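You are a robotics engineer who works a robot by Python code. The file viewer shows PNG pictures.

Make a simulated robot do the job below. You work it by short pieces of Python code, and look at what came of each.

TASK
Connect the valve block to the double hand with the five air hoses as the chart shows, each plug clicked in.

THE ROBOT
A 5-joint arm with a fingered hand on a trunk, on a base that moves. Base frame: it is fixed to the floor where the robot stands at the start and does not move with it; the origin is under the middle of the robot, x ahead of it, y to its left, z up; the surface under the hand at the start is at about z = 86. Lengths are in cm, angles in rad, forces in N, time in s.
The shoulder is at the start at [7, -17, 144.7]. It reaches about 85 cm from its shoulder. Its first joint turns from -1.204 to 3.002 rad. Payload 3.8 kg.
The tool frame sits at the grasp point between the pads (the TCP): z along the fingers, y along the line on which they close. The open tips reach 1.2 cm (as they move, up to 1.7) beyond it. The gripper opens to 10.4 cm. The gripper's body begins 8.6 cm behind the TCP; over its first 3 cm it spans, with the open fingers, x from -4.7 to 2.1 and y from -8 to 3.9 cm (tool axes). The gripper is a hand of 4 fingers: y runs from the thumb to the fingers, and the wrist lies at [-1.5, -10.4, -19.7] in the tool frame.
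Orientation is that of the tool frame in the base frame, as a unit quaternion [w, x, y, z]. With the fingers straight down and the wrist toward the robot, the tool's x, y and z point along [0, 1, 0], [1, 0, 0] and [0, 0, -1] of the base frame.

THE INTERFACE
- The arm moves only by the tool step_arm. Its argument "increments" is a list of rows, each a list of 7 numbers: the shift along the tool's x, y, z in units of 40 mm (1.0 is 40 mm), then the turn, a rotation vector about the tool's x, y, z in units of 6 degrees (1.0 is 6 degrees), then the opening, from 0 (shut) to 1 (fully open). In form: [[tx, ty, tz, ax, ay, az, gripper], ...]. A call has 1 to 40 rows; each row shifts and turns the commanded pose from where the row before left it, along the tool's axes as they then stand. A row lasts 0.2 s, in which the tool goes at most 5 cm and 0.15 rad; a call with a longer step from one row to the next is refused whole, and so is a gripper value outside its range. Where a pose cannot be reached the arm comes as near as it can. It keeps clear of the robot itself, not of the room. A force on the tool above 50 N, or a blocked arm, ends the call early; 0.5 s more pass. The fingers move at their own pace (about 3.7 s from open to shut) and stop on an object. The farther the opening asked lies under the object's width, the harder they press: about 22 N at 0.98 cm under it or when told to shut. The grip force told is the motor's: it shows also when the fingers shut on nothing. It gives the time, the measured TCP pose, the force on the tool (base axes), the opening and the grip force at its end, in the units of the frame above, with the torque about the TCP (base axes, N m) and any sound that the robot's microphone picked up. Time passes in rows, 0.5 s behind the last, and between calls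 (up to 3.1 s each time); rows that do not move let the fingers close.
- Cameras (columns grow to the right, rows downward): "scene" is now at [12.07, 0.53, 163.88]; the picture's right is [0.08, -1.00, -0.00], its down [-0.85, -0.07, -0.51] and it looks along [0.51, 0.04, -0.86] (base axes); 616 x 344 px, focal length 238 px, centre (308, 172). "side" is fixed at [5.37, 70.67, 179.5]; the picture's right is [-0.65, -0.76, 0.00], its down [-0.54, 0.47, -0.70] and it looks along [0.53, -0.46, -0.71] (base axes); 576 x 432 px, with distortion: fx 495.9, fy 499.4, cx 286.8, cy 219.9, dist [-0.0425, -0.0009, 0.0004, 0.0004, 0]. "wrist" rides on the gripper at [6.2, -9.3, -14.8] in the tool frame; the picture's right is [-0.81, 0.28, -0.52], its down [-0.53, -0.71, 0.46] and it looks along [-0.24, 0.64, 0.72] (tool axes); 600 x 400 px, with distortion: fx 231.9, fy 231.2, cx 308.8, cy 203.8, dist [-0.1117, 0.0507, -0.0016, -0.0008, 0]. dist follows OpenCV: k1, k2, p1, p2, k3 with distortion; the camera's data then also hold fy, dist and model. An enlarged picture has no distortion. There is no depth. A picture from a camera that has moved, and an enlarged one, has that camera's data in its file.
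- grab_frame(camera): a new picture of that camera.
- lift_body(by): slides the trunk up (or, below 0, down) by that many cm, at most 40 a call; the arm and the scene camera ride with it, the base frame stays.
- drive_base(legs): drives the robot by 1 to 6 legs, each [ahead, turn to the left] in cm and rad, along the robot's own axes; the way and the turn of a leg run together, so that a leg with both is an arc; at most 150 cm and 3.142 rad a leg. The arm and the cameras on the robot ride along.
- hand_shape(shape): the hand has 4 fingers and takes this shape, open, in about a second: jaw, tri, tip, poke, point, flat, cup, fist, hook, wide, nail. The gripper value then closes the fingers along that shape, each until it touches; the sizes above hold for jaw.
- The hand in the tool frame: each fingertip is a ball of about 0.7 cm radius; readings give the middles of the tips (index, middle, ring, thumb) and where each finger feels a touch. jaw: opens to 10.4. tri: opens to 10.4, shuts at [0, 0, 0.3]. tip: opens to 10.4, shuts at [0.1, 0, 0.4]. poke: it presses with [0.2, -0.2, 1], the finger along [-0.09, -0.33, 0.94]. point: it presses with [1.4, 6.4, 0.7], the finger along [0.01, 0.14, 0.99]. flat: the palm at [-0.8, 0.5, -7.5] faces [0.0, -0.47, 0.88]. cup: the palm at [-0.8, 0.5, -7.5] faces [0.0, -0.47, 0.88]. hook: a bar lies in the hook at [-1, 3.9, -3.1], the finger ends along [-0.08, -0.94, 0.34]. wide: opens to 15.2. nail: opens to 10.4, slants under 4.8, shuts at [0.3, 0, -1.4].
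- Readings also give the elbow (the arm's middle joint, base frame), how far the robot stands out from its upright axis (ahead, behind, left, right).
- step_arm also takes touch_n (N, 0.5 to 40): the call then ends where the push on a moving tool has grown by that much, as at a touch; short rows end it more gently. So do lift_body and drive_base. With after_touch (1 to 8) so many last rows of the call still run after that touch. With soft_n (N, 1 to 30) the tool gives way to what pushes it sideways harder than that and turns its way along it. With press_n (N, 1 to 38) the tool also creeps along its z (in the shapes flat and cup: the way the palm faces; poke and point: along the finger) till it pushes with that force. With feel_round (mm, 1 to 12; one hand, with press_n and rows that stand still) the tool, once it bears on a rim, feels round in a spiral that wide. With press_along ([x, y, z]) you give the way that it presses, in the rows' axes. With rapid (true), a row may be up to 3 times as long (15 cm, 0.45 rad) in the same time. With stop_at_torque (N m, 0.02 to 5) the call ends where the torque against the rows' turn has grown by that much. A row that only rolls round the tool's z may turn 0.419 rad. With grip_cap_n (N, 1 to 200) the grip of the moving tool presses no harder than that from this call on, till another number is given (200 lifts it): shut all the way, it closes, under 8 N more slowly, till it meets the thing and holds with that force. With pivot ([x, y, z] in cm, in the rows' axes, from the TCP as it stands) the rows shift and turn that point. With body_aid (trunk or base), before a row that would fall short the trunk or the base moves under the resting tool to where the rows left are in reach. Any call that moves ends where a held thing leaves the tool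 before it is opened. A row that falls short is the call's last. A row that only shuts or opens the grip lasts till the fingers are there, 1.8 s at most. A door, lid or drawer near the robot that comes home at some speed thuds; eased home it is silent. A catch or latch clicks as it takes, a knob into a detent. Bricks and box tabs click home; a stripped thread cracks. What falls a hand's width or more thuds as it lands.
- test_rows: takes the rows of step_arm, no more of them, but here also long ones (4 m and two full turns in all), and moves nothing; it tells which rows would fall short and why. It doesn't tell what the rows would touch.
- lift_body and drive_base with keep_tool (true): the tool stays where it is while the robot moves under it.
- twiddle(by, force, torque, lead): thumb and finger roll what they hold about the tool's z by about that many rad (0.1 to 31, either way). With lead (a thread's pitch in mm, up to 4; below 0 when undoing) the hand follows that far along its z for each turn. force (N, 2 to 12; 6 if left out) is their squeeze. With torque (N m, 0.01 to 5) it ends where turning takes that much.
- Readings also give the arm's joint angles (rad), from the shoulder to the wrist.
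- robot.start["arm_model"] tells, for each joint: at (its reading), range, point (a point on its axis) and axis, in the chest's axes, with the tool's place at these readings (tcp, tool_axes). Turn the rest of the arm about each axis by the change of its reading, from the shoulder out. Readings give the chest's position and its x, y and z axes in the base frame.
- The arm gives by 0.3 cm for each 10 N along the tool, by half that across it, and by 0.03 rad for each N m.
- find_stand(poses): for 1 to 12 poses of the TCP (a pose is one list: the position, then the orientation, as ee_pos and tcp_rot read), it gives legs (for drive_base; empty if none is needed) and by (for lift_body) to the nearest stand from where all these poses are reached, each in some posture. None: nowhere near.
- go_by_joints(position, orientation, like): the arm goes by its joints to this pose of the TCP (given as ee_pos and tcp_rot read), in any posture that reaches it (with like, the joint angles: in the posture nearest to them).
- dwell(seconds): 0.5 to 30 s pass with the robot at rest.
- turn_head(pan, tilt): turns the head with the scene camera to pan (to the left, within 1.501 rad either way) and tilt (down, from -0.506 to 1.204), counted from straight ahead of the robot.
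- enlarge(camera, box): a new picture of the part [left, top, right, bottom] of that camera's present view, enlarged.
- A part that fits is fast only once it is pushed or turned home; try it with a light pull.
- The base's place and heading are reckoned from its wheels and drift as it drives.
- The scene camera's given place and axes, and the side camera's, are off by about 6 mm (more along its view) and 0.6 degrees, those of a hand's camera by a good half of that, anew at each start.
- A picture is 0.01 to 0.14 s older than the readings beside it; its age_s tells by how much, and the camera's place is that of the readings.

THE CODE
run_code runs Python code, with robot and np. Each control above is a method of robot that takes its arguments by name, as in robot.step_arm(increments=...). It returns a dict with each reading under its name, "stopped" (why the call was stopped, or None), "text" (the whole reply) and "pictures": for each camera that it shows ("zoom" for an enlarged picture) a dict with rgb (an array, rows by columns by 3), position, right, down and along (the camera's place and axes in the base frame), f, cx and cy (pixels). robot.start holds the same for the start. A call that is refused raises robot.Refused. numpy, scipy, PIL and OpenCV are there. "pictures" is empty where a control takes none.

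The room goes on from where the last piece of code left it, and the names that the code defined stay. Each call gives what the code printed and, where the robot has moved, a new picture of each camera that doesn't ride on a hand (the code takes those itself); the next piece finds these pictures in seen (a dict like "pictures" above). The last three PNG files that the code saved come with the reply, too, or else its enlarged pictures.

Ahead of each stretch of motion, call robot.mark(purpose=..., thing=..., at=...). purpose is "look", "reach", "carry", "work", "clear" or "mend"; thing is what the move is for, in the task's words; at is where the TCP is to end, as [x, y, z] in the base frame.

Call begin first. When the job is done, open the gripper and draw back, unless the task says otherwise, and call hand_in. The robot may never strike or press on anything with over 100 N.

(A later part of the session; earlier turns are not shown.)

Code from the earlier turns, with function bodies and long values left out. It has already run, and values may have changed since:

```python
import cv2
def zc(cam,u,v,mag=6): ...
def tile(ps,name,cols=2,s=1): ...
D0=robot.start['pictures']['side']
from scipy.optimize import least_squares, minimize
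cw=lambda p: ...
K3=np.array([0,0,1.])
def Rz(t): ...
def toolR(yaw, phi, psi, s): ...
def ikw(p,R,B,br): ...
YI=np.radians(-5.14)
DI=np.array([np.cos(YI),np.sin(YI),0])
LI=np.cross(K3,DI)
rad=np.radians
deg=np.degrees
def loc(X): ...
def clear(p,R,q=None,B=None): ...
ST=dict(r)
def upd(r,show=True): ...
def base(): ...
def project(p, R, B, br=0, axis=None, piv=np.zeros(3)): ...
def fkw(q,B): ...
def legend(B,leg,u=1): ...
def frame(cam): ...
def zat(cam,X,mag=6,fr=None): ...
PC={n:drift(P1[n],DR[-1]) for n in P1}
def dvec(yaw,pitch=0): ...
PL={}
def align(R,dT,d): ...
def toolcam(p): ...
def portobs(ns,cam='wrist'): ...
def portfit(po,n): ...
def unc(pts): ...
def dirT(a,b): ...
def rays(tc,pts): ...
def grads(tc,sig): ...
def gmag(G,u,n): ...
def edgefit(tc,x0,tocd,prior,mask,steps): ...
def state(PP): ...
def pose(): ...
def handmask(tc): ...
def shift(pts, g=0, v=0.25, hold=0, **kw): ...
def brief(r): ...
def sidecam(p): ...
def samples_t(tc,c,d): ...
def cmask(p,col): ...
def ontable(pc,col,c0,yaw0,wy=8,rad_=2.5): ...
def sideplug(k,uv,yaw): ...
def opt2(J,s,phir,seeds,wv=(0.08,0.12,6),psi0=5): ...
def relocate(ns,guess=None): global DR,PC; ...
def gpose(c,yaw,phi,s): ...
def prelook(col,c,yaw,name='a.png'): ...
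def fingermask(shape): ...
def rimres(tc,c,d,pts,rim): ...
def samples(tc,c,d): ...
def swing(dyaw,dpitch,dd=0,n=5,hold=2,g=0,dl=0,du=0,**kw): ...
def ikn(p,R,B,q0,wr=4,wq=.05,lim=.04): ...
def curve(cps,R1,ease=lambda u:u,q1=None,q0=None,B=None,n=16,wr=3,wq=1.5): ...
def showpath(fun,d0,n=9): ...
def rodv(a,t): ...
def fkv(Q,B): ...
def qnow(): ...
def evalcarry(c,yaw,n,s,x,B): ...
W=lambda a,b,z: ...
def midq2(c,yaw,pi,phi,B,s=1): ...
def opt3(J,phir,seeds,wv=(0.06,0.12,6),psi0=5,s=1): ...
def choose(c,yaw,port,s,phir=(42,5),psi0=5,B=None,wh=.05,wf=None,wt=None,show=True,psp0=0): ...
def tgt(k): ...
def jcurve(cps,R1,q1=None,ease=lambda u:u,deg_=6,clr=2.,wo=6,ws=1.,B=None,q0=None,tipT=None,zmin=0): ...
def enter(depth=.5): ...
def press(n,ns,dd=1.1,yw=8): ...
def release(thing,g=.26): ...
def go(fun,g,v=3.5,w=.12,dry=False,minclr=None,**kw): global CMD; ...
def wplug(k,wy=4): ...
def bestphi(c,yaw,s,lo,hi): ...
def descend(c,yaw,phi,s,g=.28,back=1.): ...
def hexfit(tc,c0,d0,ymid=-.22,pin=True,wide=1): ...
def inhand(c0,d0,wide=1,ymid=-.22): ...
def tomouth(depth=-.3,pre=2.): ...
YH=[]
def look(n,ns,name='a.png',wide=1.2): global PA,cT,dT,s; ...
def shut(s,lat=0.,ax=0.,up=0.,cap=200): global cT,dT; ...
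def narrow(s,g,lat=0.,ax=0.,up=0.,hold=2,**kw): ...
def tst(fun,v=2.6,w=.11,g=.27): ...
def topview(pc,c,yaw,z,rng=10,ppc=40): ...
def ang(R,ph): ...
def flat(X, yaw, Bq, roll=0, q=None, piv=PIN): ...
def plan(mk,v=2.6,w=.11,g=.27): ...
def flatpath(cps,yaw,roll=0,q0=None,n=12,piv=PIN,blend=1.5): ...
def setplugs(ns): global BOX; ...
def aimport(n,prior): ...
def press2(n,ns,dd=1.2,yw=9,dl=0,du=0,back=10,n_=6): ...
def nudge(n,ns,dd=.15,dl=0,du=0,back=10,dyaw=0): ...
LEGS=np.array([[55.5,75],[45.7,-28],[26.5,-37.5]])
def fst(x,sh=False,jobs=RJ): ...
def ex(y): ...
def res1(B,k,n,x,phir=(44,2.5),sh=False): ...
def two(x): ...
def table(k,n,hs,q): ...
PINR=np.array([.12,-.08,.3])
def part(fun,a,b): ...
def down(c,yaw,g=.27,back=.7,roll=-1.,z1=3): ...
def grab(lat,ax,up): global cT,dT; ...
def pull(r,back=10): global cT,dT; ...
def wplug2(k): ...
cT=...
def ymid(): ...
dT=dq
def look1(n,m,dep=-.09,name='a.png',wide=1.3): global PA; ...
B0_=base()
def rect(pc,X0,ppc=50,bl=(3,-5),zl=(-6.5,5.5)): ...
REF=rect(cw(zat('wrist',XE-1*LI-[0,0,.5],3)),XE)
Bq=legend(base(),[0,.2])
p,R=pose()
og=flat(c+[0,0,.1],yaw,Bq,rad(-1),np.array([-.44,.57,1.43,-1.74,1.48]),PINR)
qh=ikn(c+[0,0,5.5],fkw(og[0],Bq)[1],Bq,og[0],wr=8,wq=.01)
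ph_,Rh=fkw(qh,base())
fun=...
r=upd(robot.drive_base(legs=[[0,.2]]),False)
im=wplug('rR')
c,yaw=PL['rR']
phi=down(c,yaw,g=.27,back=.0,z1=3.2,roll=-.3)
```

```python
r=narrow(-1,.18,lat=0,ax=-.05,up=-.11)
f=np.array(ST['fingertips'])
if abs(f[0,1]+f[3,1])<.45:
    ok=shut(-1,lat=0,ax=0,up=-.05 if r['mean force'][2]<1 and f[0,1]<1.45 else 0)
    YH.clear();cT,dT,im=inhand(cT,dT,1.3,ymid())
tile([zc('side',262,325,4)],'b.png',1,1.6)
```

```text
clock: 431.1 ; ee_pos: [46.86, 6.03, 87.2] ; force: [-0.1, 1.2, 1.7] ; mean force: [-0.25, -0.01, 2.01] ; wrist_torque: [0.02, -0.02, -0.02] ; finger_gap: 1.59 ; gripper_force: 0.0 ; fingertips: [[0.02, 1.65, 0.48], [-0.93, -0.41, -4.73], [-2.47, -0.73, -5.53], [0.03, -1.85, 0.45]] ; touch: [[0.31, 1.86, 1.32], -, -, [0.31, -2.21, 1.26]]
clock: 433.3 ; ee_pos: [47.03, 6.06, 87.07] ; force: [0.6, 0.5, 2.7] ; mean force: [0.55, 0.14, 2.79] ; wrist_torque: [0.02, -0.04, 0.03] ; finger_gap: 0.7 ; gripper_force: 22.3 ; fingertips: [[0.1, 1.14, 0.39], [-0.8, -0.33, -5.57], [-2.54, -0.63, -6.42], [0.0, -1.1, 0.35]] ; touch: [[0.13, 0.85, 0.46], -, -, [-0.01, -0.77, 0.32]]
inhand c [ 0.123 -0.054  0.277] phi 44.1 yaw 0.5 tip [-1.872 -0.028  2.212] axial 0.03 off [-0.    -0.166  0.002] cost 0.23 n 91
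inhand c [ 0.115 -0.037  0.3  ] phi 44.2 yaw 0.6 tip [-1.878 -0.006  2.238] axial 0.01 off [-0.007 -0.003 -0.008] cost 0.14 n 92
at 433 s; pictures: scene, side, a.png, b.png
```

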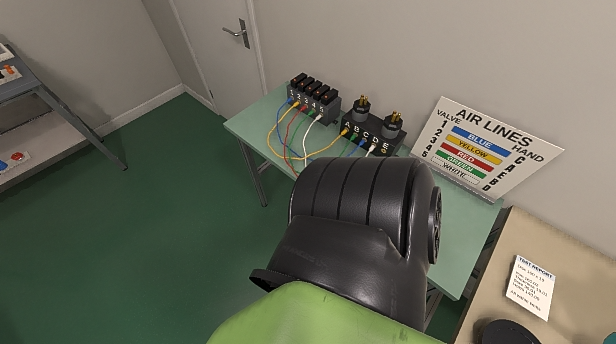

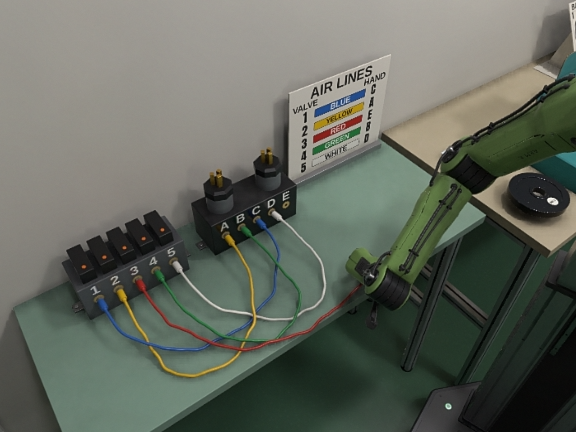

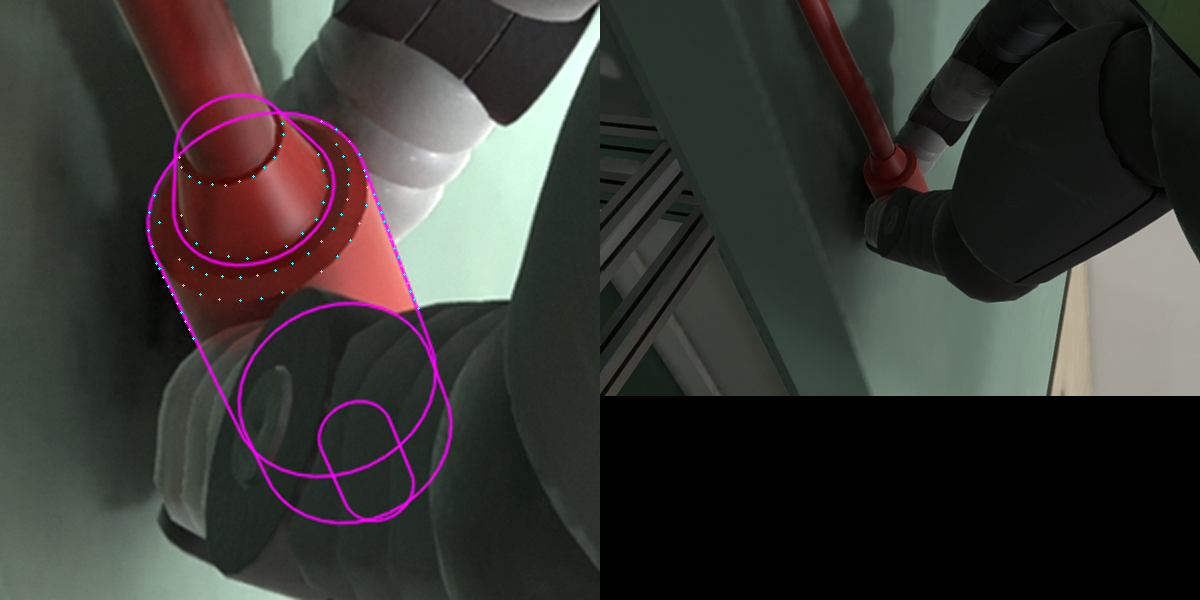

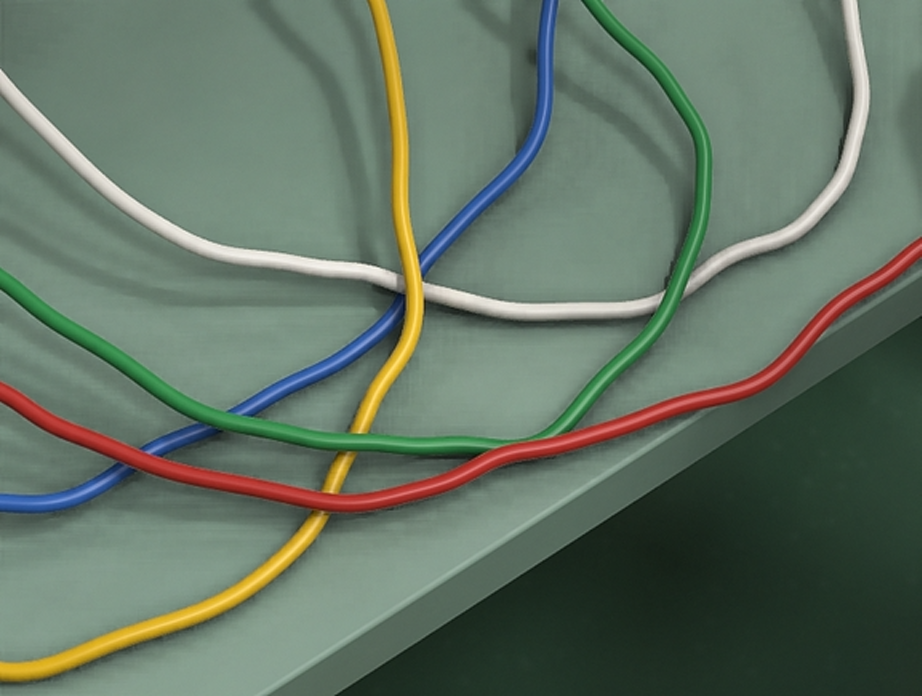

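```python
PA=PC['E']-.09*DI-.15*LI
dq=dirT(np.pi-rad(40.5),rad(0))
Bq=np.r_[base()[:3],148.3]
pa,Ra=project(PA-3.*DI+[0,0,.35],align(toolR(YI,phi,0,-1),dq,DI),Bq,axis=DI,piv=cT+2.78*dq)
robot.mark(purpose='carry',thing='red hose, plug for hand port E',at=pa.round(1).tolist())
r=upd(robot.lift_body(by=2.0),False);brief(r)
p,R=pose()
fun=plan(lambda q0:jcurve([p+[0,0,7],W(-21,-56,99),W(-12,-52,98),W(-8.5,-50,94.5),pa],Ra,clr=2.3,wo=3,zmin=90,tipT=cT+2.78*dT,ease=lambda u:np.clip((u-.08)/.87,0,1),q0=q0),1.9,.1,0)
showpath(fun,dT,9)
r=go(fun,0,v=1.9,w=.10,minclr=-.2)
dT=dq
look1('E','E',wide=1.7)
```

```text
clock: 434.2 ; ee_pos: [46.98, 5.92, 89.09] ; force: [-0.7, 0.5, -0.6] ; wrist_torque: [0.02, 0.01, -0.02] ; finger_gap: 0.64 ; gripper_force: 9.6 ; fingertips: [[0.11, 1.19, 0.5], [-0.83, -0.21, -5.88], [-2.49, -0.42, -6.56], [-0.05, -1.17, 0.24]] ; touch: [[0.13, 0.8, 0.5], -, -, [0.11, -0.76, 0.47]]
18 every row is in reach fingertips at the last pose, as now bent (base frame): [[68.8, 10.9, 91.3], [65.3, 11.8,
[-26.9 -56.2  89. ] [-0.45  0.57  1.46 -1.78  1.48] [-84.  -1.  -0.] 1.8
[-26.1 -56.1  92.7] [-0.55  0.64  1.64 -1.84  1.44] [-77.   1.  -0.] 5.5
[-23.8 -55.7  95.3] [-0.66  0.73  1.75 -1.79  1.39] [-68.   2.  -1.] 8.0
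[-20.5 -54.9  96.6] [-0.76  0.84  1.78 -1.66  1.32] [-57.   4.  -3.] 9.4
[-16.9 -53.7  96.9] [-0.86  0.94  1.74 -1.46  1.24] [-45.   5.  -6.] 9.2
[-13.4 -52.3  96.3] [-0.93  1.02  1.65 -1.21  1.16] [-33.   5. -11.] 6.1
[-10.3 -51.1  95.1] [-0.96  1.06  1.53 -0.95  1.05] [-23.   3. -16.] 3.4
[ -7.8 -50.3  93.7] [-0.96  1.06  1.38 -0.68  0.92] [-14.  -0. -20.] 1.5
[ -6. -50.  92.] [-0.91  1.02  1.22 -0.42  0.77] [ -6.  -4. -21.] 0.1
rows 18 qmin [-0.967  0.583  1.216 -1.835  0.771] qmax [-0.461  1.065  1.778 -0.422  1.477] dq 0.15 hand clr 0.13 arm clr 14.3 e 0.0
clock: 438.4 ; ee_pos: [68.39, 10.02, 92.19] ; force: [-0.4, 0.6, -0.2] ; wrist_torque: [-0.01, -0.05, -0.01] ; finger_gap: 0.78 ; gripper_force: 10.3 ; fingertips: [[0.11, 1.19, 0.5], [-0.83, -0.21, -5.88], [-2.49, -0.42, -6.56], [0.04, -1.2, 0.31]] ; touch: [[0.05, 0.83, 0.48], -, -, [0.1, -0.72, 0.47]]
err [-0.061 -0.115 -0.077] [-0.047 -0.024 -0.102]


inhand c [ 0.136 -0.043  0.381] phi 43.0 yaw -3.8 tip [-1.892 -0.226  2.274] axial -0.03 off [-0.057  0.001 -0.061] cost 0.29 n 99
PIN depth -3.02 left -0.38 up 0.16 | yaw -4.6 pitch -1.0 roll -21.5
at 440 s; pictures: scene, side, a.png
```

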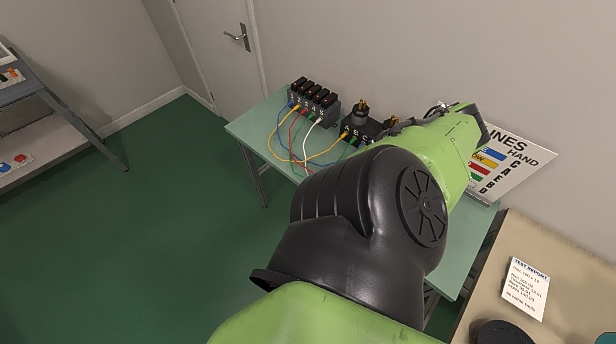

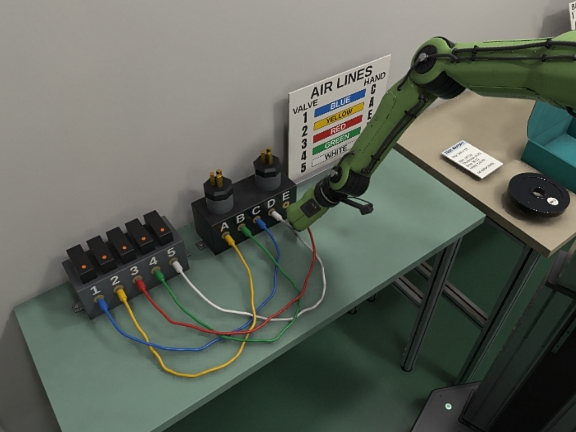

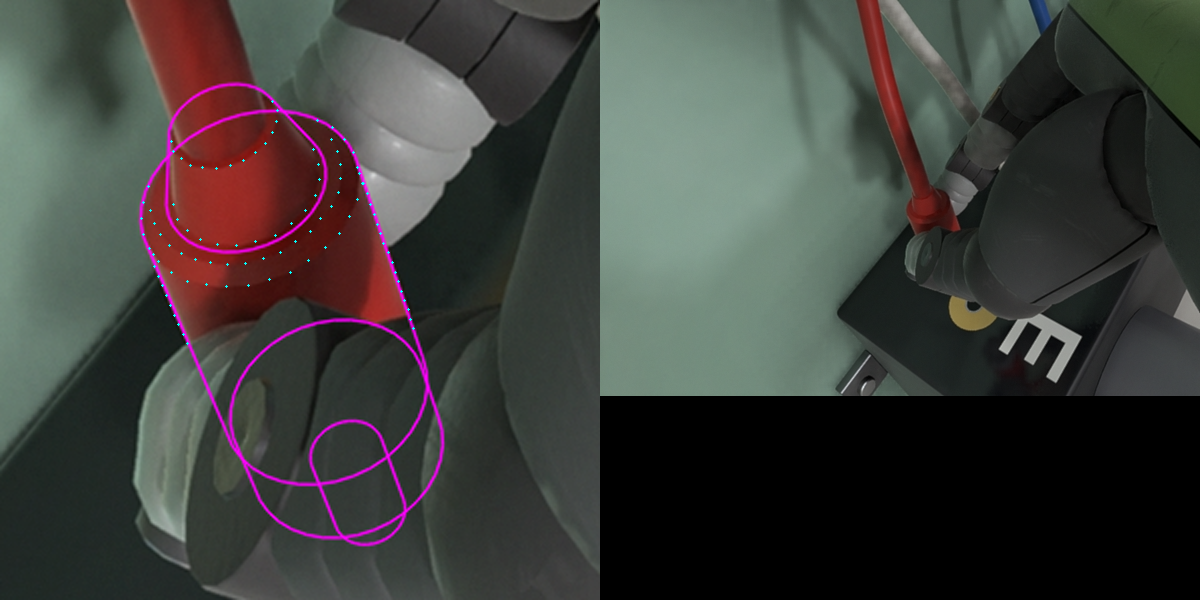

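```python
from scipy.ndimage import map_coordinates,gaussian_filter
def lg(im): return gaussian_filter(np.log(im.astype(float).mean(2)+25),1.2)
def edge(G,P,N,rng,pol=None):
    t=np.arange(-rng,rng+.01,.5);Q=P[:,None]+t[None,:,None]*N[:,None]
    g=np.gradient(map_coordinates(G,[Q[...,1],Q[...,0]],order=1,mode='nearest'),axis=1)
    if pol is None: pol=np.sign(g[np.arange(len(P)),abs(g).argmax(1)])
    g=g*pol[:,None];i=g.argmax(1);return P+t[i][:,None]*N,pol,g.max(1)
th=np.linspace(0,2*np.pi,48,endpoint=False);NR=np.c_[np.cos(th),np.sin(th)];FP=[np.array([150,275])+55*NR];FN=[NR];FK=[0]*48
def seg(a,b,n,N,k):
    FP.append(np.linspace(a,b,n)/1.2);FN.append(np.tile(N,(n,1)));FK.extend([k]*n)
seg([135,67],[230,67],6,[0,1.],1);seg([135,216],[235,216],6,[0,1.],1);seg([238,73],[238,87],3,[1.,0],1);seg([232,134],[232,148],3,[1.,0],1);seg([243,196],[243,210],3,[1.,0],1)
seg([40,648],[360,648],12,[0,1.],2);seg([392,520],[392,620],6,[1.,0],3)
FP=np.concatenate(FP);FN=np.concatenate(FN);FK=np.array(FK)
FP,FPOL,FG=edge(lg(REF),FP,FN,5)
print('ring centre in REF',least_squares(lambda x:np.linalg.norm(FP[:48]-x[:2],axis=1)-x[2],[150,275,55]).x)
def faceE(X,depth=False,name='b.png'):
    pz=cw(zat('wrist',X-1*LI-[0,0,.5],2.6));o=np.array(pz['position'])
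    for it,rg in enumerate((22,8,5)):
        im=rect(pz,X);Q,_,G=edge(lg(im),FP,FN,rg,FPOL);ok=G>.55*FG;e=((Q-FP)*FN).sum(1)
        def f(x): return np.r_[(((x[:2]+x[2]*(FP-[150,275]))*FN).sum(1)-e)[ok]]
        so=least_squares(f,[0,0,0.],loss='cauchy',f_scale=1.,x_scale=[1,1,.005]);x=so.x
        X=X-x[0]/50*LI-x[1]/50*K3
        dd=-x[2]*((X-o)@DI)
    good=abs(so.fun)<1.5;e=X-PC['E'];print('E at',np.array([e@DI,e@LI,e[2]]).round(2),'scale says depth %+.2f'%dd,'inl',[(good&(FK[ok]==k)).sum() for k in range(4)])
    im=np.clip(im*2.,0,255).astype('uint8')
    for u in FP: cv2.circle(im,tuple(u.round().astype(int).tolist()),1,(255,0,255),-1)
    tile([im],name,1,1)
    return X+(X-o)*dd/((X-o)@DI)*depth
PA=faceE(PA,.5);s=state(PA)
```

```text
ring centre in REF [150.248 274.035  55.567]
E at [-0.09 -0.29 -0.03] scale says depth +0.09 inl [np.int64(23), np.int64(19), np.int64(10), np.int64(6)]
PIN depth -3.07 left -0.25 up 0.21 | yaw -4.6 pitch -1.0 roll -21.5
at 440 s; pictures: b.png
```

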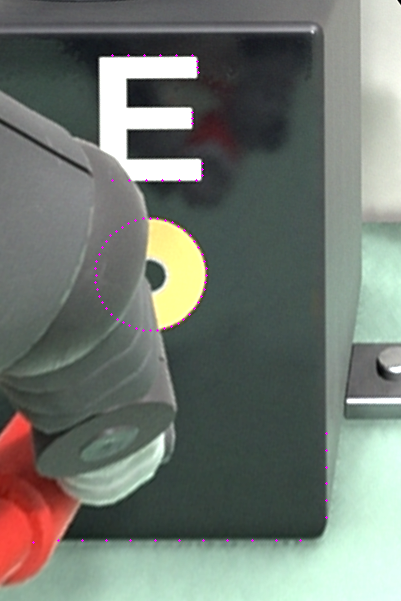

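```python
robot.mark(purpose='work',thing='red hose, plug into hand port E',at=(pa+3.9*DI).round(1).tolist())
tomouth(-.35,pre=1.5)
PA=faceE(PA,.4);look('E','')
tile([zat('side',PC['E']-3*DI)],'c.png',1,1.3)
```

```text
rows 6 qmin [-0.899  1.     1.074 -0.402  0.618] qmax [-0.856  1.019  1.195 -0.273  0.745] dq 0.03 hand clr 0.19 arm clr 11.7 e 0.0
clock: 441.6 ; ee_pos: [71.09, 9.68, 91.87] ; force: [-0.4, 0.3, -0.4] ; wrist_torque: [0.02, 0.06, -0.01] ; finger_gap: 0.85 ; gripper_force: 9.7 ; fingertips: [[0.13, 1.25, 0.4], [-0.83, -0.21, -5.88], [-2.49, -0.42, -6.56], [0.04, -1.2, 0.31]] ; touch: [[0.06, 0.8, 0.54], -, -, [0.06, -0.68, 0.4]]
E at [-0.04 -0.12  0.09] scale says depth +0.20 inl [np.int64(13), np.int64(17), np.int64(11), np.int64(0)]

inhand c [ 0.148 -0.055  0.34 ] phi 43.8 yaw -3.3 tip [-1.855 -0.214  2.261] axial 0.01 off [-0.044  0.019 -0.044] cost 0.20 n 95
PIN depth -0.27 left 0.02 up -0.00 | yaw 1.6 pitch -0.8 roll -23.2
at 448 s; pictures: scene, side, b.png, a.png, c.png
```

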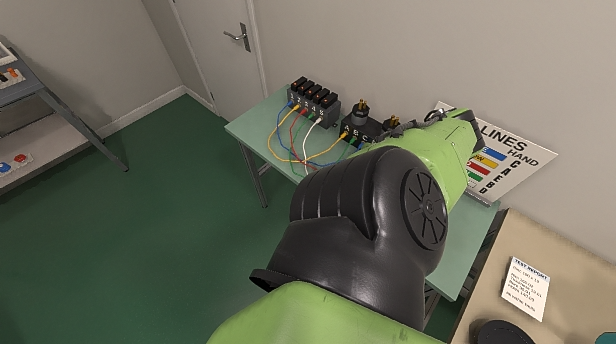

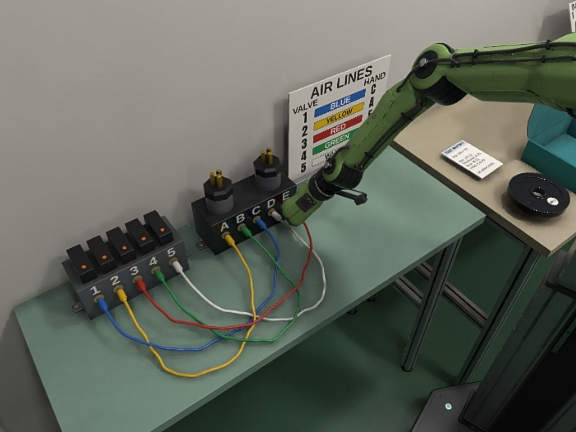

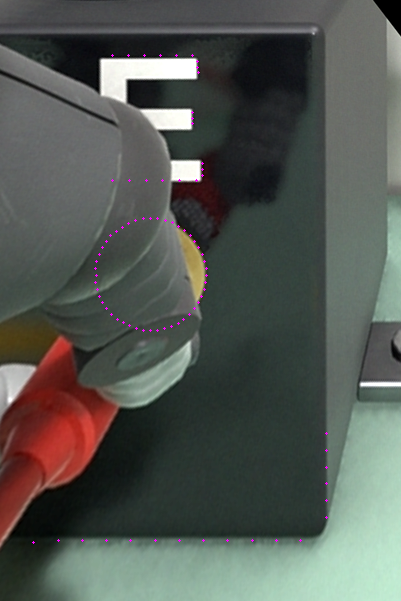

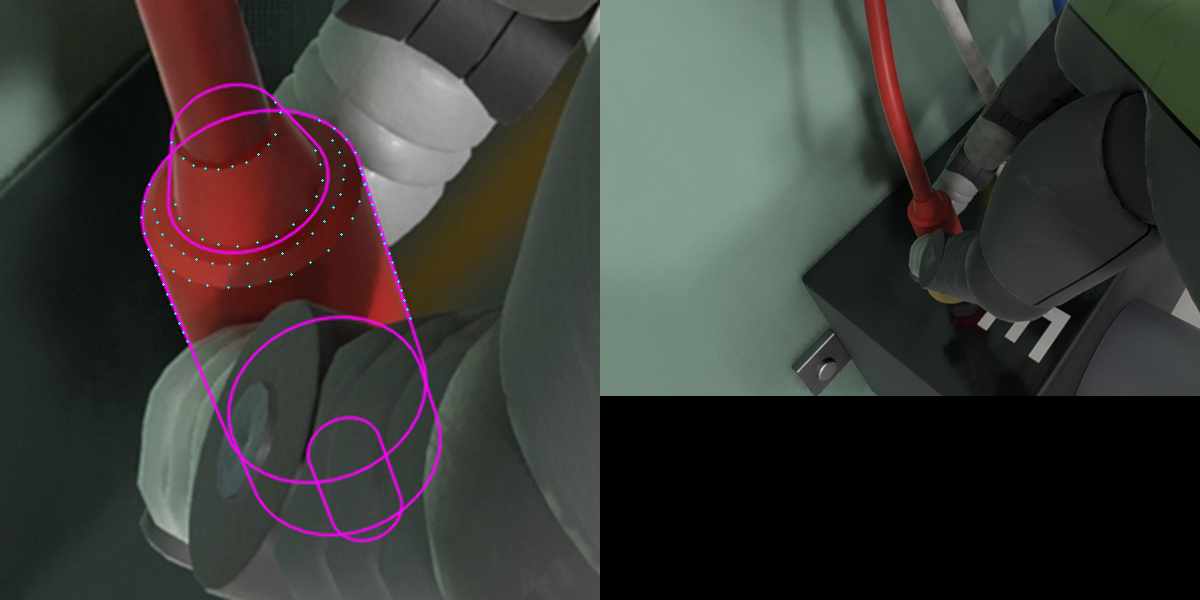

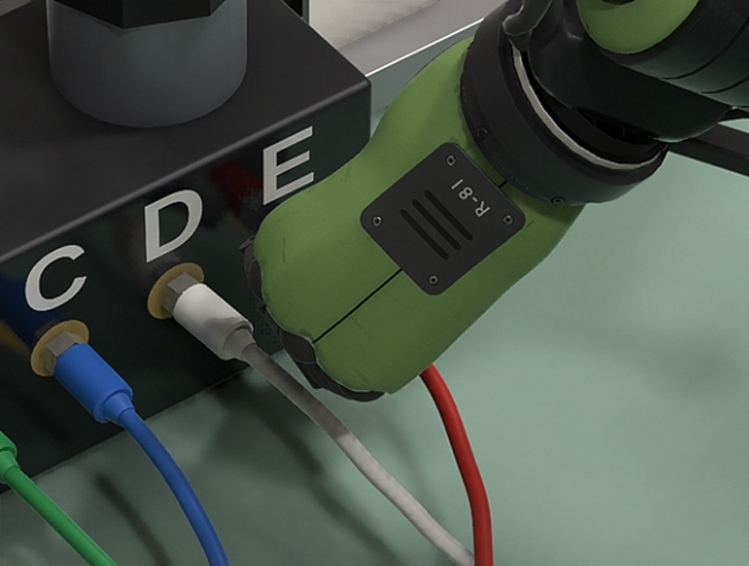

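```python
r=enter(.65)
PA=faceE(PA,.3);look('E','')
```

```text
clock: 451.4 ; ee_pos: [71.76, 9.57, 91.88] ; force: [-4.4, -0.4, 1.6] ; mean force: [-4.22, -0.47, 0.87] ; wrist_torque: [0.03, -0.03, -0.08] ; finger_gap: 0.75 ; gripper_force: 21.6 ; fingertips: [[0.28, 1.18, 0.43], [-0.83, -0.21, -5.88], [-2.49, -0.42, -6.56], [0.11, -1.09, 0.29]] ; touch: [[0.2, 0.79, 0.5], -, -, [0.07, -0.74, 0.41]]
E at [ 0.03 -0.09  0.07] scale says depth +0.07 inl [np.int64(7), np.int64(16), np.int64(11), np.int64(0)]

inhand c [ 0.24  -0.049  0.317] phi 42.5 yaw -3.9 tip [-1.804 -0.238  2.191] axial 0.09 off [-0.073  0.017 -0.078] cost 0.24 n 94
PIN depth 0.19 left -0.06 up 0.10 | yaw 1.5 pitch 0.3 roll -22.7
at 451 s; pictures: scene, side, b.png, a.png
```

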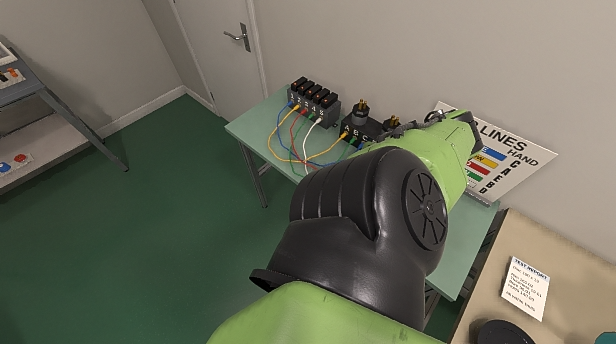

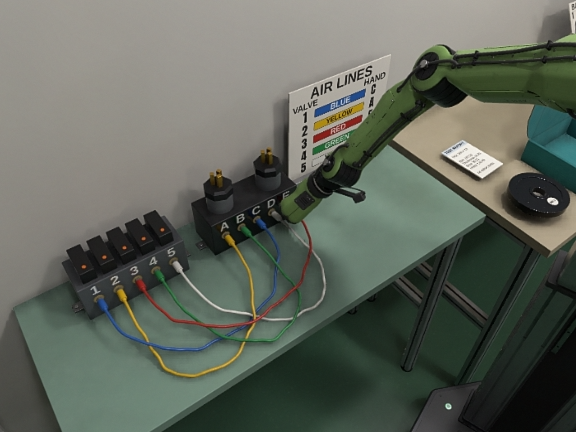

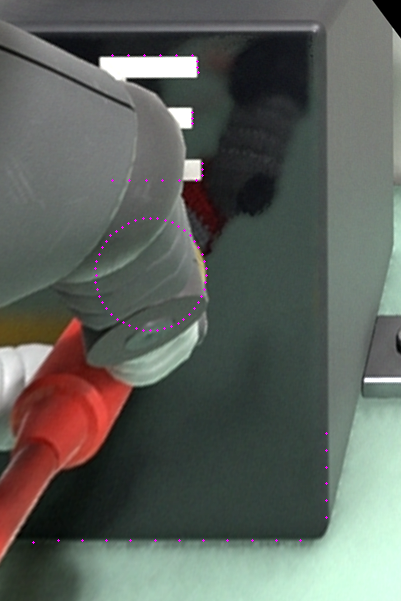

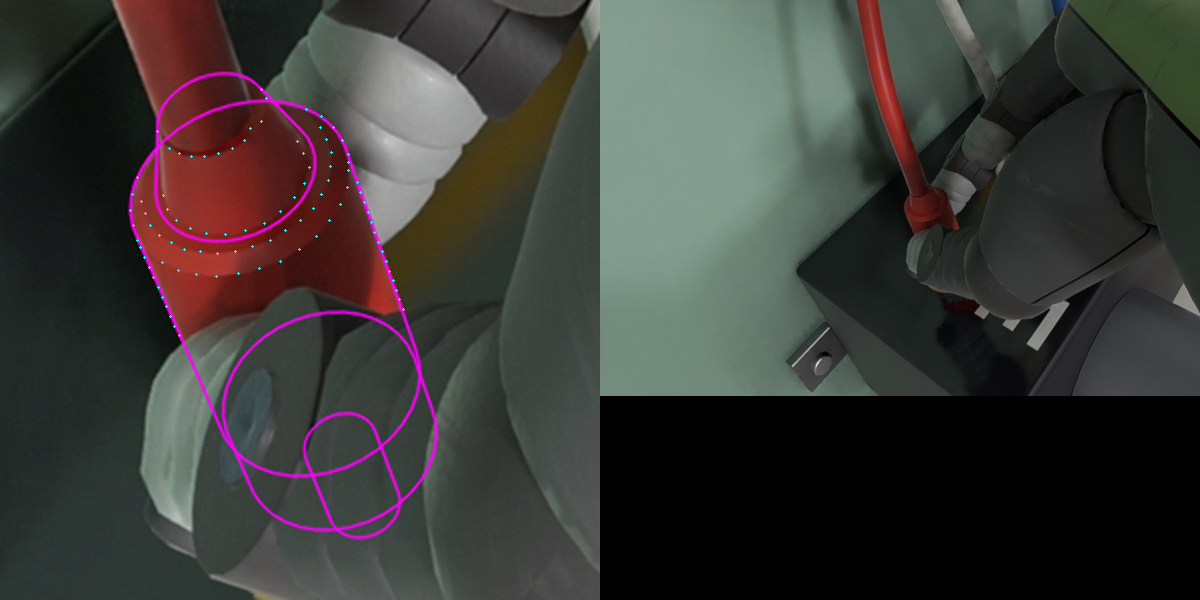

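```python
r=swing(3.5,0,dd=.72,dl=-.02,du=.06,n=4,hold=2)
PA=faceE(PA,.2);look('E','')
if r.get('heard'): pull(r,6)
elif s[0]>.36:
    d_=pose()[1]@dT
    nudge('E','',dd=.55,dl=float(np.clip(2.3*(d_@LI),-.2,.2))-.03,du=float(np.clip(2.3*d_[2],-.2,.2))+.02,back=8,dyaw=2.5)
    PA=faceE(PA,.2);s=state(PA)
```

```text
rows 6 qmin [-0.843  0.999  0.989 -0.217  0.558] qmax [-0.837  1.001  1.024 -0.164  0.605] dq 0.02 hand clr 0.09 arm clr 10.3 e 0.0
clock: 452.6 ; ee_pos: [72.02, 9.56, 92.13] ; force: [-11.2, -0.4, 0.9] ; mean force: [-11.31, 0.0, 0.73] ; wrist_torque: [-0.03, 0.04, -0.04] ; finger_gap: 0.77 ; gripper_force: 22.6 ; fingertips: [[0.28, 1.18, 0.43], [-0.83, -0.21, -5.88], [-2.49, -0.42, -6.56], [0.3, -1.08, 0.27]] ; touch: [[0.2, 0.81, 0.47], -, -, [0.32, -0.73, 0.43]]
F axial -11.3 left -1.1 up 0.7
E at [ 0.05 -0.1  -0.16] scale says depth -0.06 inl [np.int64(9), np.int64(16), np.int64(11), np.int64(0)]

inhand c [ 0.407 -0.028  0.298] phi 43.4 yaw -8.0 tip [-1.593 -0.414  2.19 ] axial 0.22 off [-0.146  0.024 -0.15 ] cost 0.25 n 93
PIN depth 0.33 left -0.09 up 0.12 | yaw 1.2 pitch 0.7 roll -23.2
at 453 s; pictures: scene, side, b.png, a.png
```

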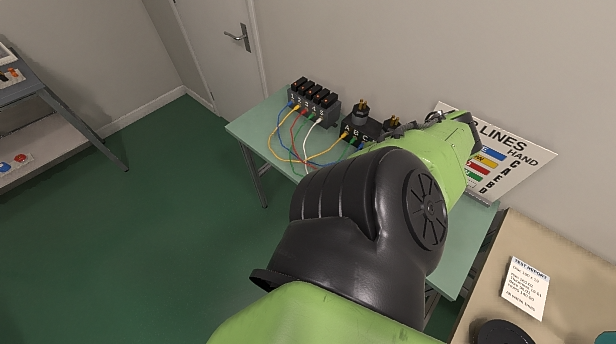

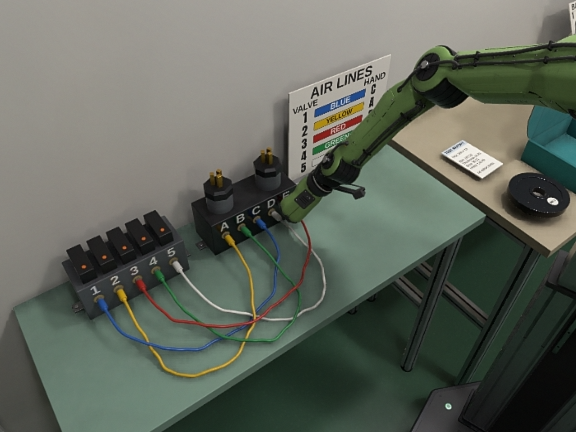

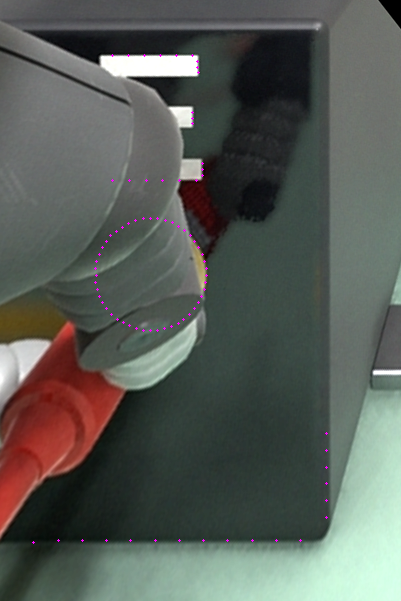

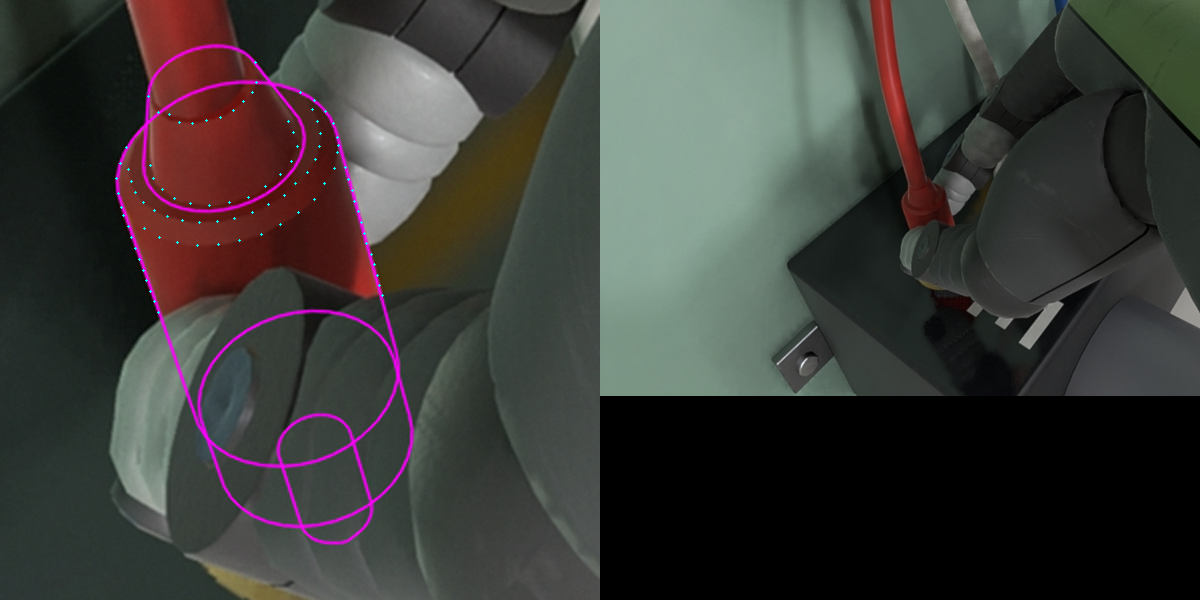

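```python
nudge('E','',dd=.5,dl=-.01,du=.04,back=8,dyaw=2.5)
PA=faceE(PA,.2);s=state(PA)
```

```text
rows 5 qmin [-0.83   0.991  0.95  -0.135  0.509] qmax [-0.825  0.994  0.974 -0.1    0.539] dq 0.02 hand clr 0.18 arm clr 10.0 e 0.0
clock: 453.7 ; ee_pos: [72.56, 9.6, 92.06] ; force: [-12.2, 0.6, -1.6] ; mean force: [-12.88, 0.03, -1.54] ; wrist_torque: [-0.02, 0.05, -0.05] ; finger_gap: 0.8 ; gripper_force: 21.7 ; fingertips: [[0.09, 1.2, 0.37], [-0.83, -0.21, -5.88], [-2.49, -0.42, -6.56], [0.49, -1.15, 0.17]] ; touch: [[0.2, 0.8, 0.4], -, -, [0.34, -0.61, 0.25]] ; heard: snap
F axial -12.8 left -1.2 up -1.5
rows 8 qmin [-0.85   1.     0.976 -0.26   0.546] qmax [-0.838  1.003  1.054 -0.131  0.66 ] dq 0.03 hand clr 0.02 arm clr 10.3 e 0.0
clock: 455.5 ; ee_pos: [72.04, 9.53, 91.75] ; force: [4.9, -0.7, 1.0] ; mean force: [4.21, -0.61, 0.8] ; wrist_torque: [0.04, -0.08, -0.09] ; finger_gap: 0.74 ; gripper_force: 22.6 ; fingertips: [[0.09, 1.2, 0.37], [-0.83, -0.21, -5.88], [-2.49, -0.42, -6.56], [-0.17, -1.03, 0.25]] ; touch: [[0.09, 0.75, 0.4], -, -, [-0.12, -0.56, 0.32]]
F axial 4.2 left -0.2 up 0.8

inhand c [ 0.03  -0.032  0.338] phi 41.4 yaw 0.4 tip [-2.054 -0.014  2.177] axial -0.08 off [0.012 0.012 0.013] cost 0.20 n 88
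PIN depth 0.77 left 0.02 up 0.33 | yaw 3.9 pitch 0.3 roll -22.1
E at [ 0.04 -0.13  0.11] scale says depth +0.06 inl [np.int64(0), np.int64(6), np.int64(11), np.int64(5)]
PIN depth 0.76 left 0.03 up 0.09 | yaw 3.9 pitch 0.3 roll -22.1
at 455 s; pictures: scene, side, a.png, b.png
```

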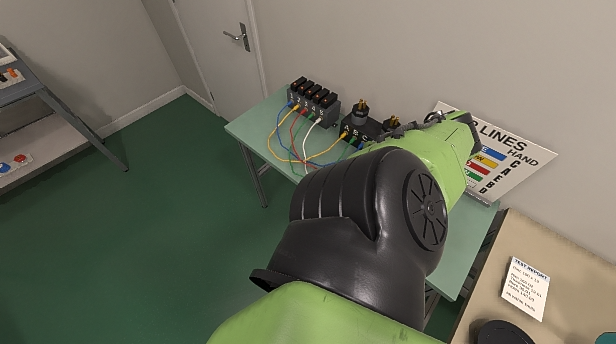

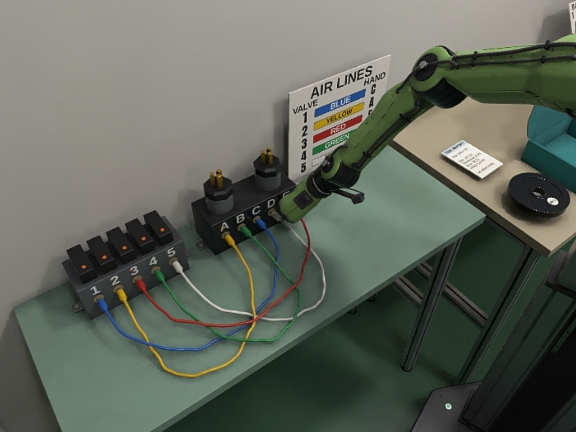

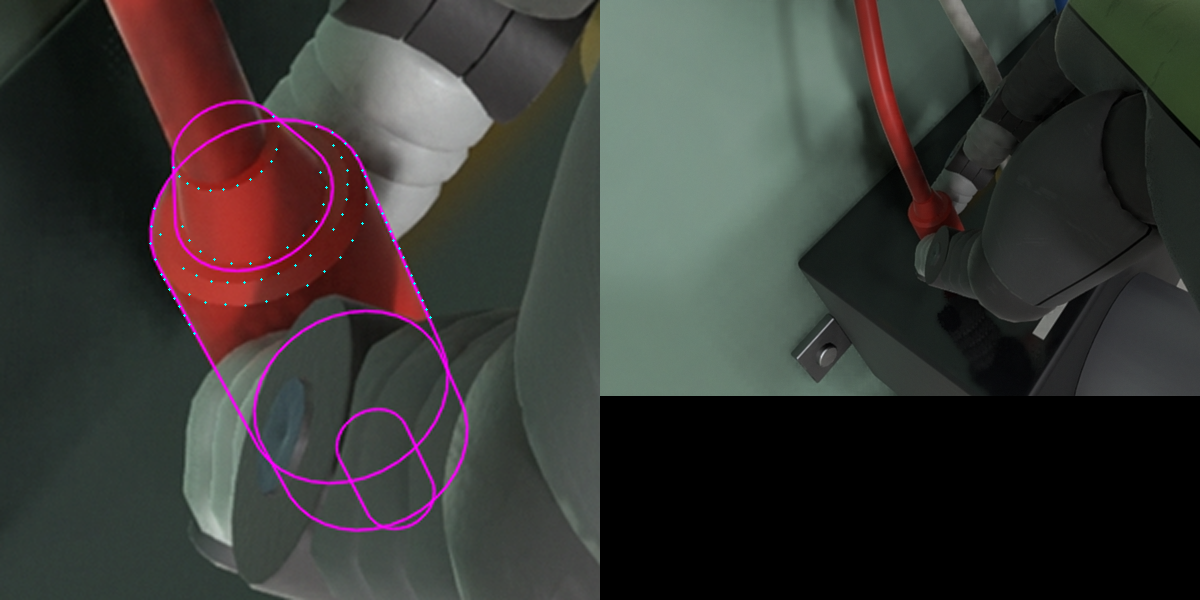

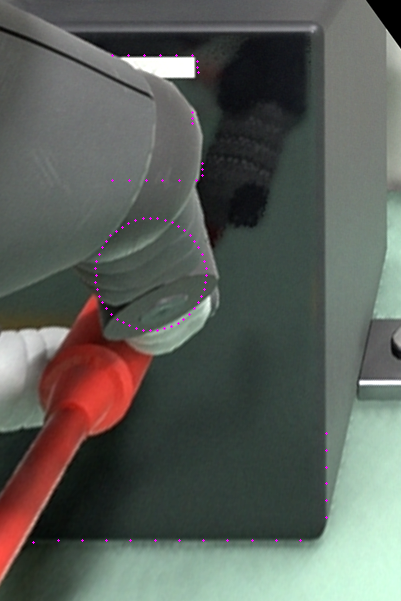

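```python
release('red hose, plug in hand port E',g=.25)
IMa=frame('wrist');IMb=zat('wrist',PC['4']-1*DI)
setplugs('12345ABCDE');p,R=pose()
pe=W(-20,-58,107)
qh=ikn(pe,toolR(rad(-50),rad(38),0,-1),base(),np.array([-.85,1.,1.9,-1.6,1.3]),wr=3,wq=1.,lim=.08);ph_,Rh=fkw(qh,base());print(qh,loc(ph_))
Q2MAX=1.17
fun=plan(lambda q0:jcurve([p+[-1,.3,5.5],W(-9,-52,101),ph_],Rh,q1=qh,clr=2.4,wo=4,zmin=93,ease=lambda u:np.clip((u-.08)/.92,0,1),q0=q0),2.4,.11,.25)
showpath(fun,dirT(np.pi-rad(42),0),9)
robot.mark(purpose='clear',thing='air hoses, valve block and double hand',at=ph_.round(1).tolist())
r=go(fun,lambda u:np.where(u<.4,.25,1.),v=2.4,w=.11,minclr=-1.)
tile([zat('side',PC['3']-2*DI,5),zat('side',PC['C']-2*DI,6)],'a.png',2,1.5)
tile([IMb,frame('wrist')],'b.png',2,1.4)
```

```text
clock: 457.8 ; ee_pos: [72.17, 9.44, 91.8] ; force: [0.2, -0.9, -1.0] ; mean force: [0.62, 0.63, -0.23] ; wrist_torque: [-0.03, -0.01, -0.01] ; finger_gap: 2.78 ; gripper_force: 0.1 ; fingertips: [[0.06, 2.02, 0.48], [-0.9, -0.4, -4.85], [-2.53, -0.69, -5.62], [-0.08, -2.02, 0.14]]
[-1.072  1.079  2.118 -1.927  1.478] [[-20.002 -57.979 106.95 ]]
14 every row is in reach fingertips at the last pose, as now bent (base frame): [[55.1, 4.6, 106.9], [50.6, 5.8, 
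[ -2.2 -50.3  91.9] [-0.83  0.99  1.02 -0.26  0.64] [ -3.   0. -22.] -0.8
[ -2.8 -50.1  94.2] [-0.95  1.08  1.17 -0.41  0.82] [ -7.   1. -22.] 0.4
[ -3.9 -50.7  95.7] [-1.03  1.13  1.31 -0.59  0.97] [-12.   4. -21.] 2.0
[ -5.4 -51.2  97.2] [-1.06  1.16  1.44 -0.82  1.09] [-18.   8. -18.] 3.6
[ -7.4 -51.7  98.9] [-1.08  1.17  1.57 -1.06  1.19] [-25.  12. -14.] 6.0
[ -9.9 -52.7 100.8] [-1.09  1.17  1.7  -1.29  1.28] [-31.  15.  -9.] 8.3
[-12.7 -54.2 102.8] [-1.1   1.16  1.83 -1.5   1.36] [-37.  17.  -5.] 11.0
[-16.1 -55.9 104.8] [-1.1   1.13  1.97 -1.71  1.42] [-43.  17.  -1.] 14.4
[-20. -58. 107.] [-1.07  1.08  2.12 -1.93  1.48] [-50.  17.   2.] 18.6
rows 14 qmin [-1.101  1.018  1.061 -1.927  0.685] qmax [-0.858  1.171  2.118 -0.293  1.479] dq 0.18 hand clr -0.52 arm clr 11.4 e 0.001
clock: 461.0 ; ee_pos: [53.42, 3.49, 107.22] ; force: [0.9, 0.0, -0.7] ; wrist_torque: [0.0, 0.0, -0.01] ; finger_gap: 9.26 ; gripper_force: 0.1 ; fingertips: [[0.01, 5.81, 0.26], [-0.88, -0.31, -4.65], [-2.53, -0.69, -5.62], [-0.03, -6.01, 0.2]]
err [-0.1   -0.112  0.131] [0.138 0.338 0.783]
at 464 s; pictures: scene, side, a.png, b.png
```

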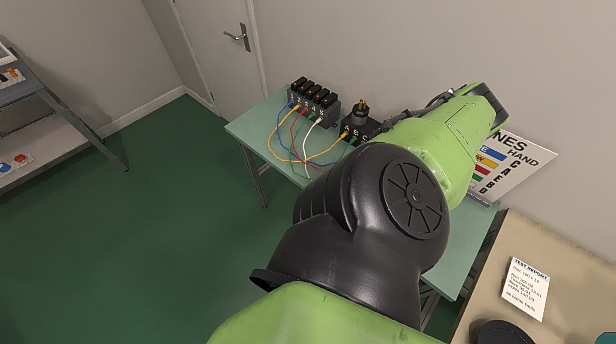

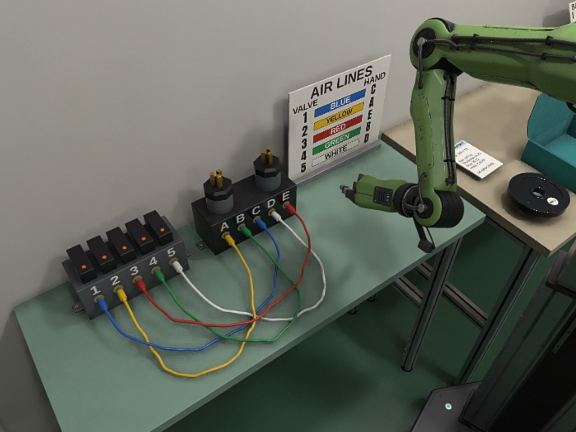

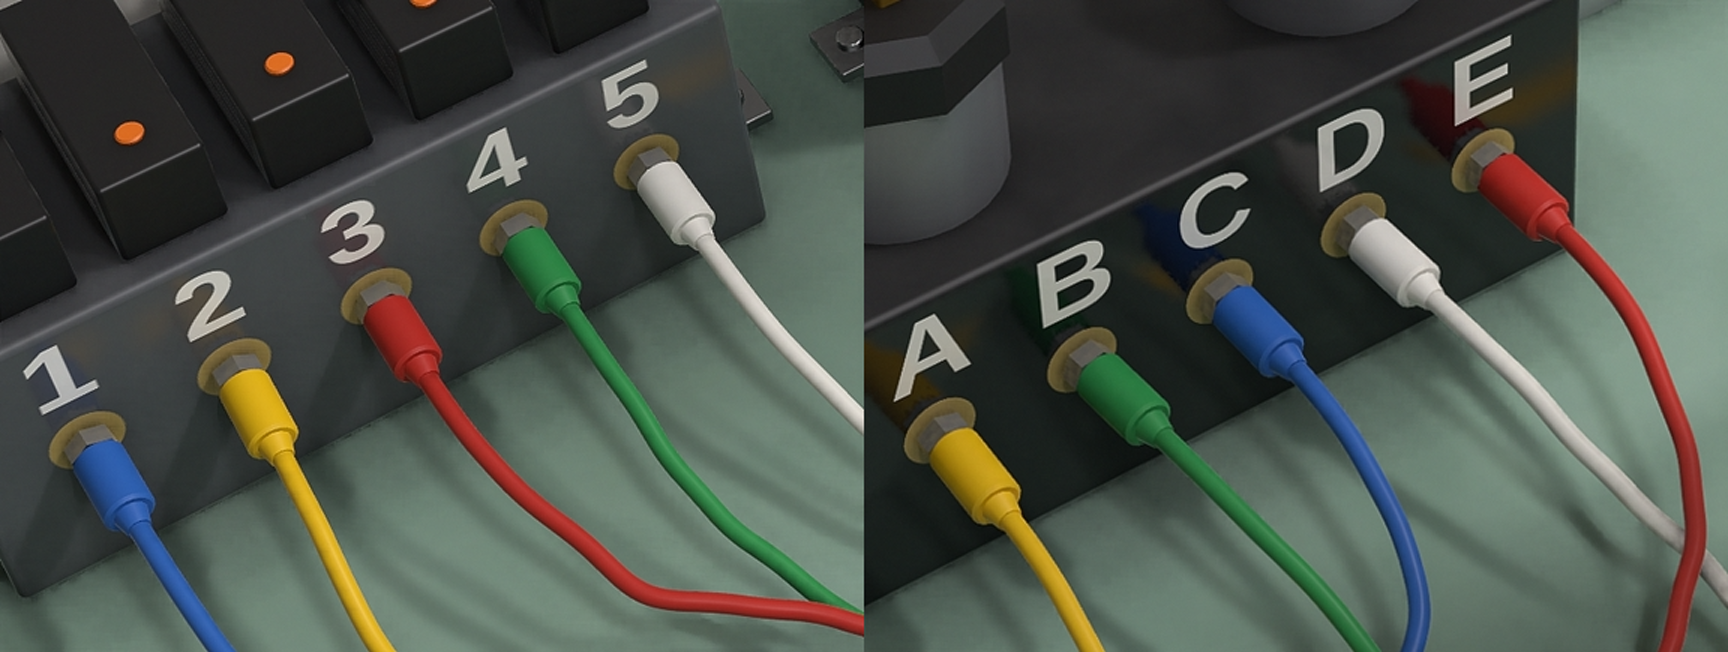

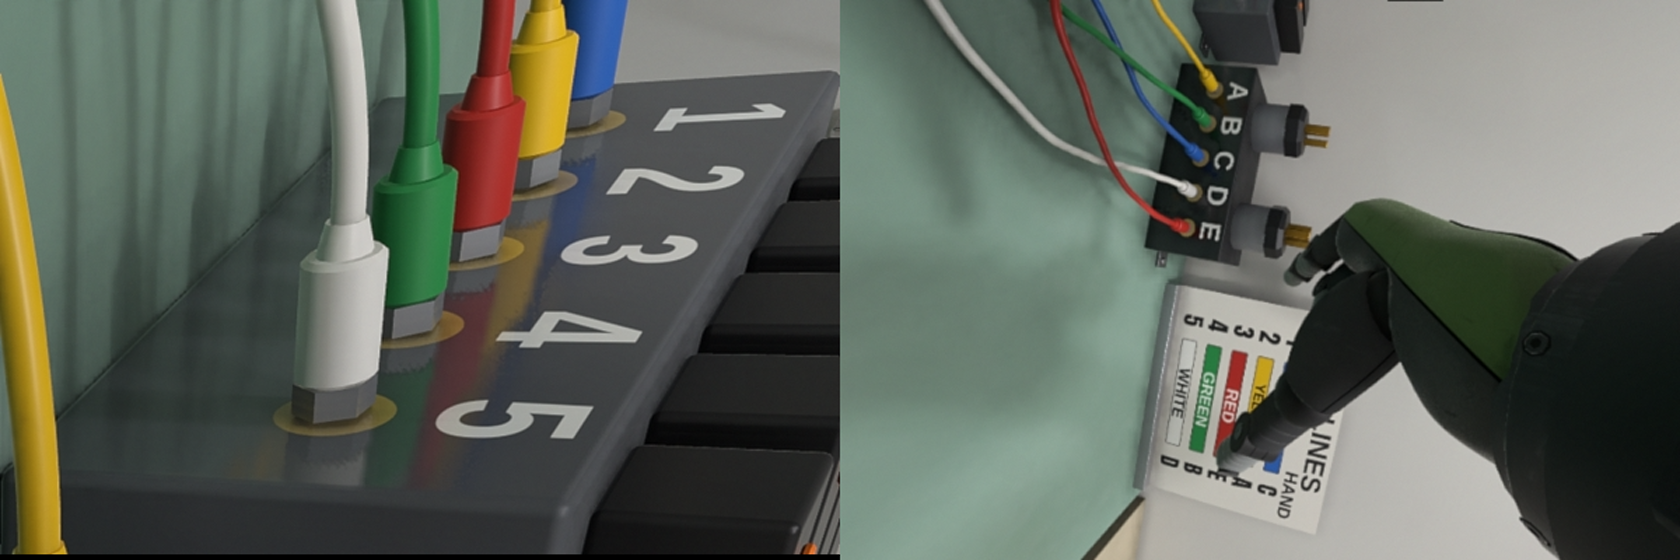

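```python
tile([zc('side',338,115,3.4),D0,frame('side')],'a.png',3,1.1)
```

```text
at 466 s; pictures: a.png
```

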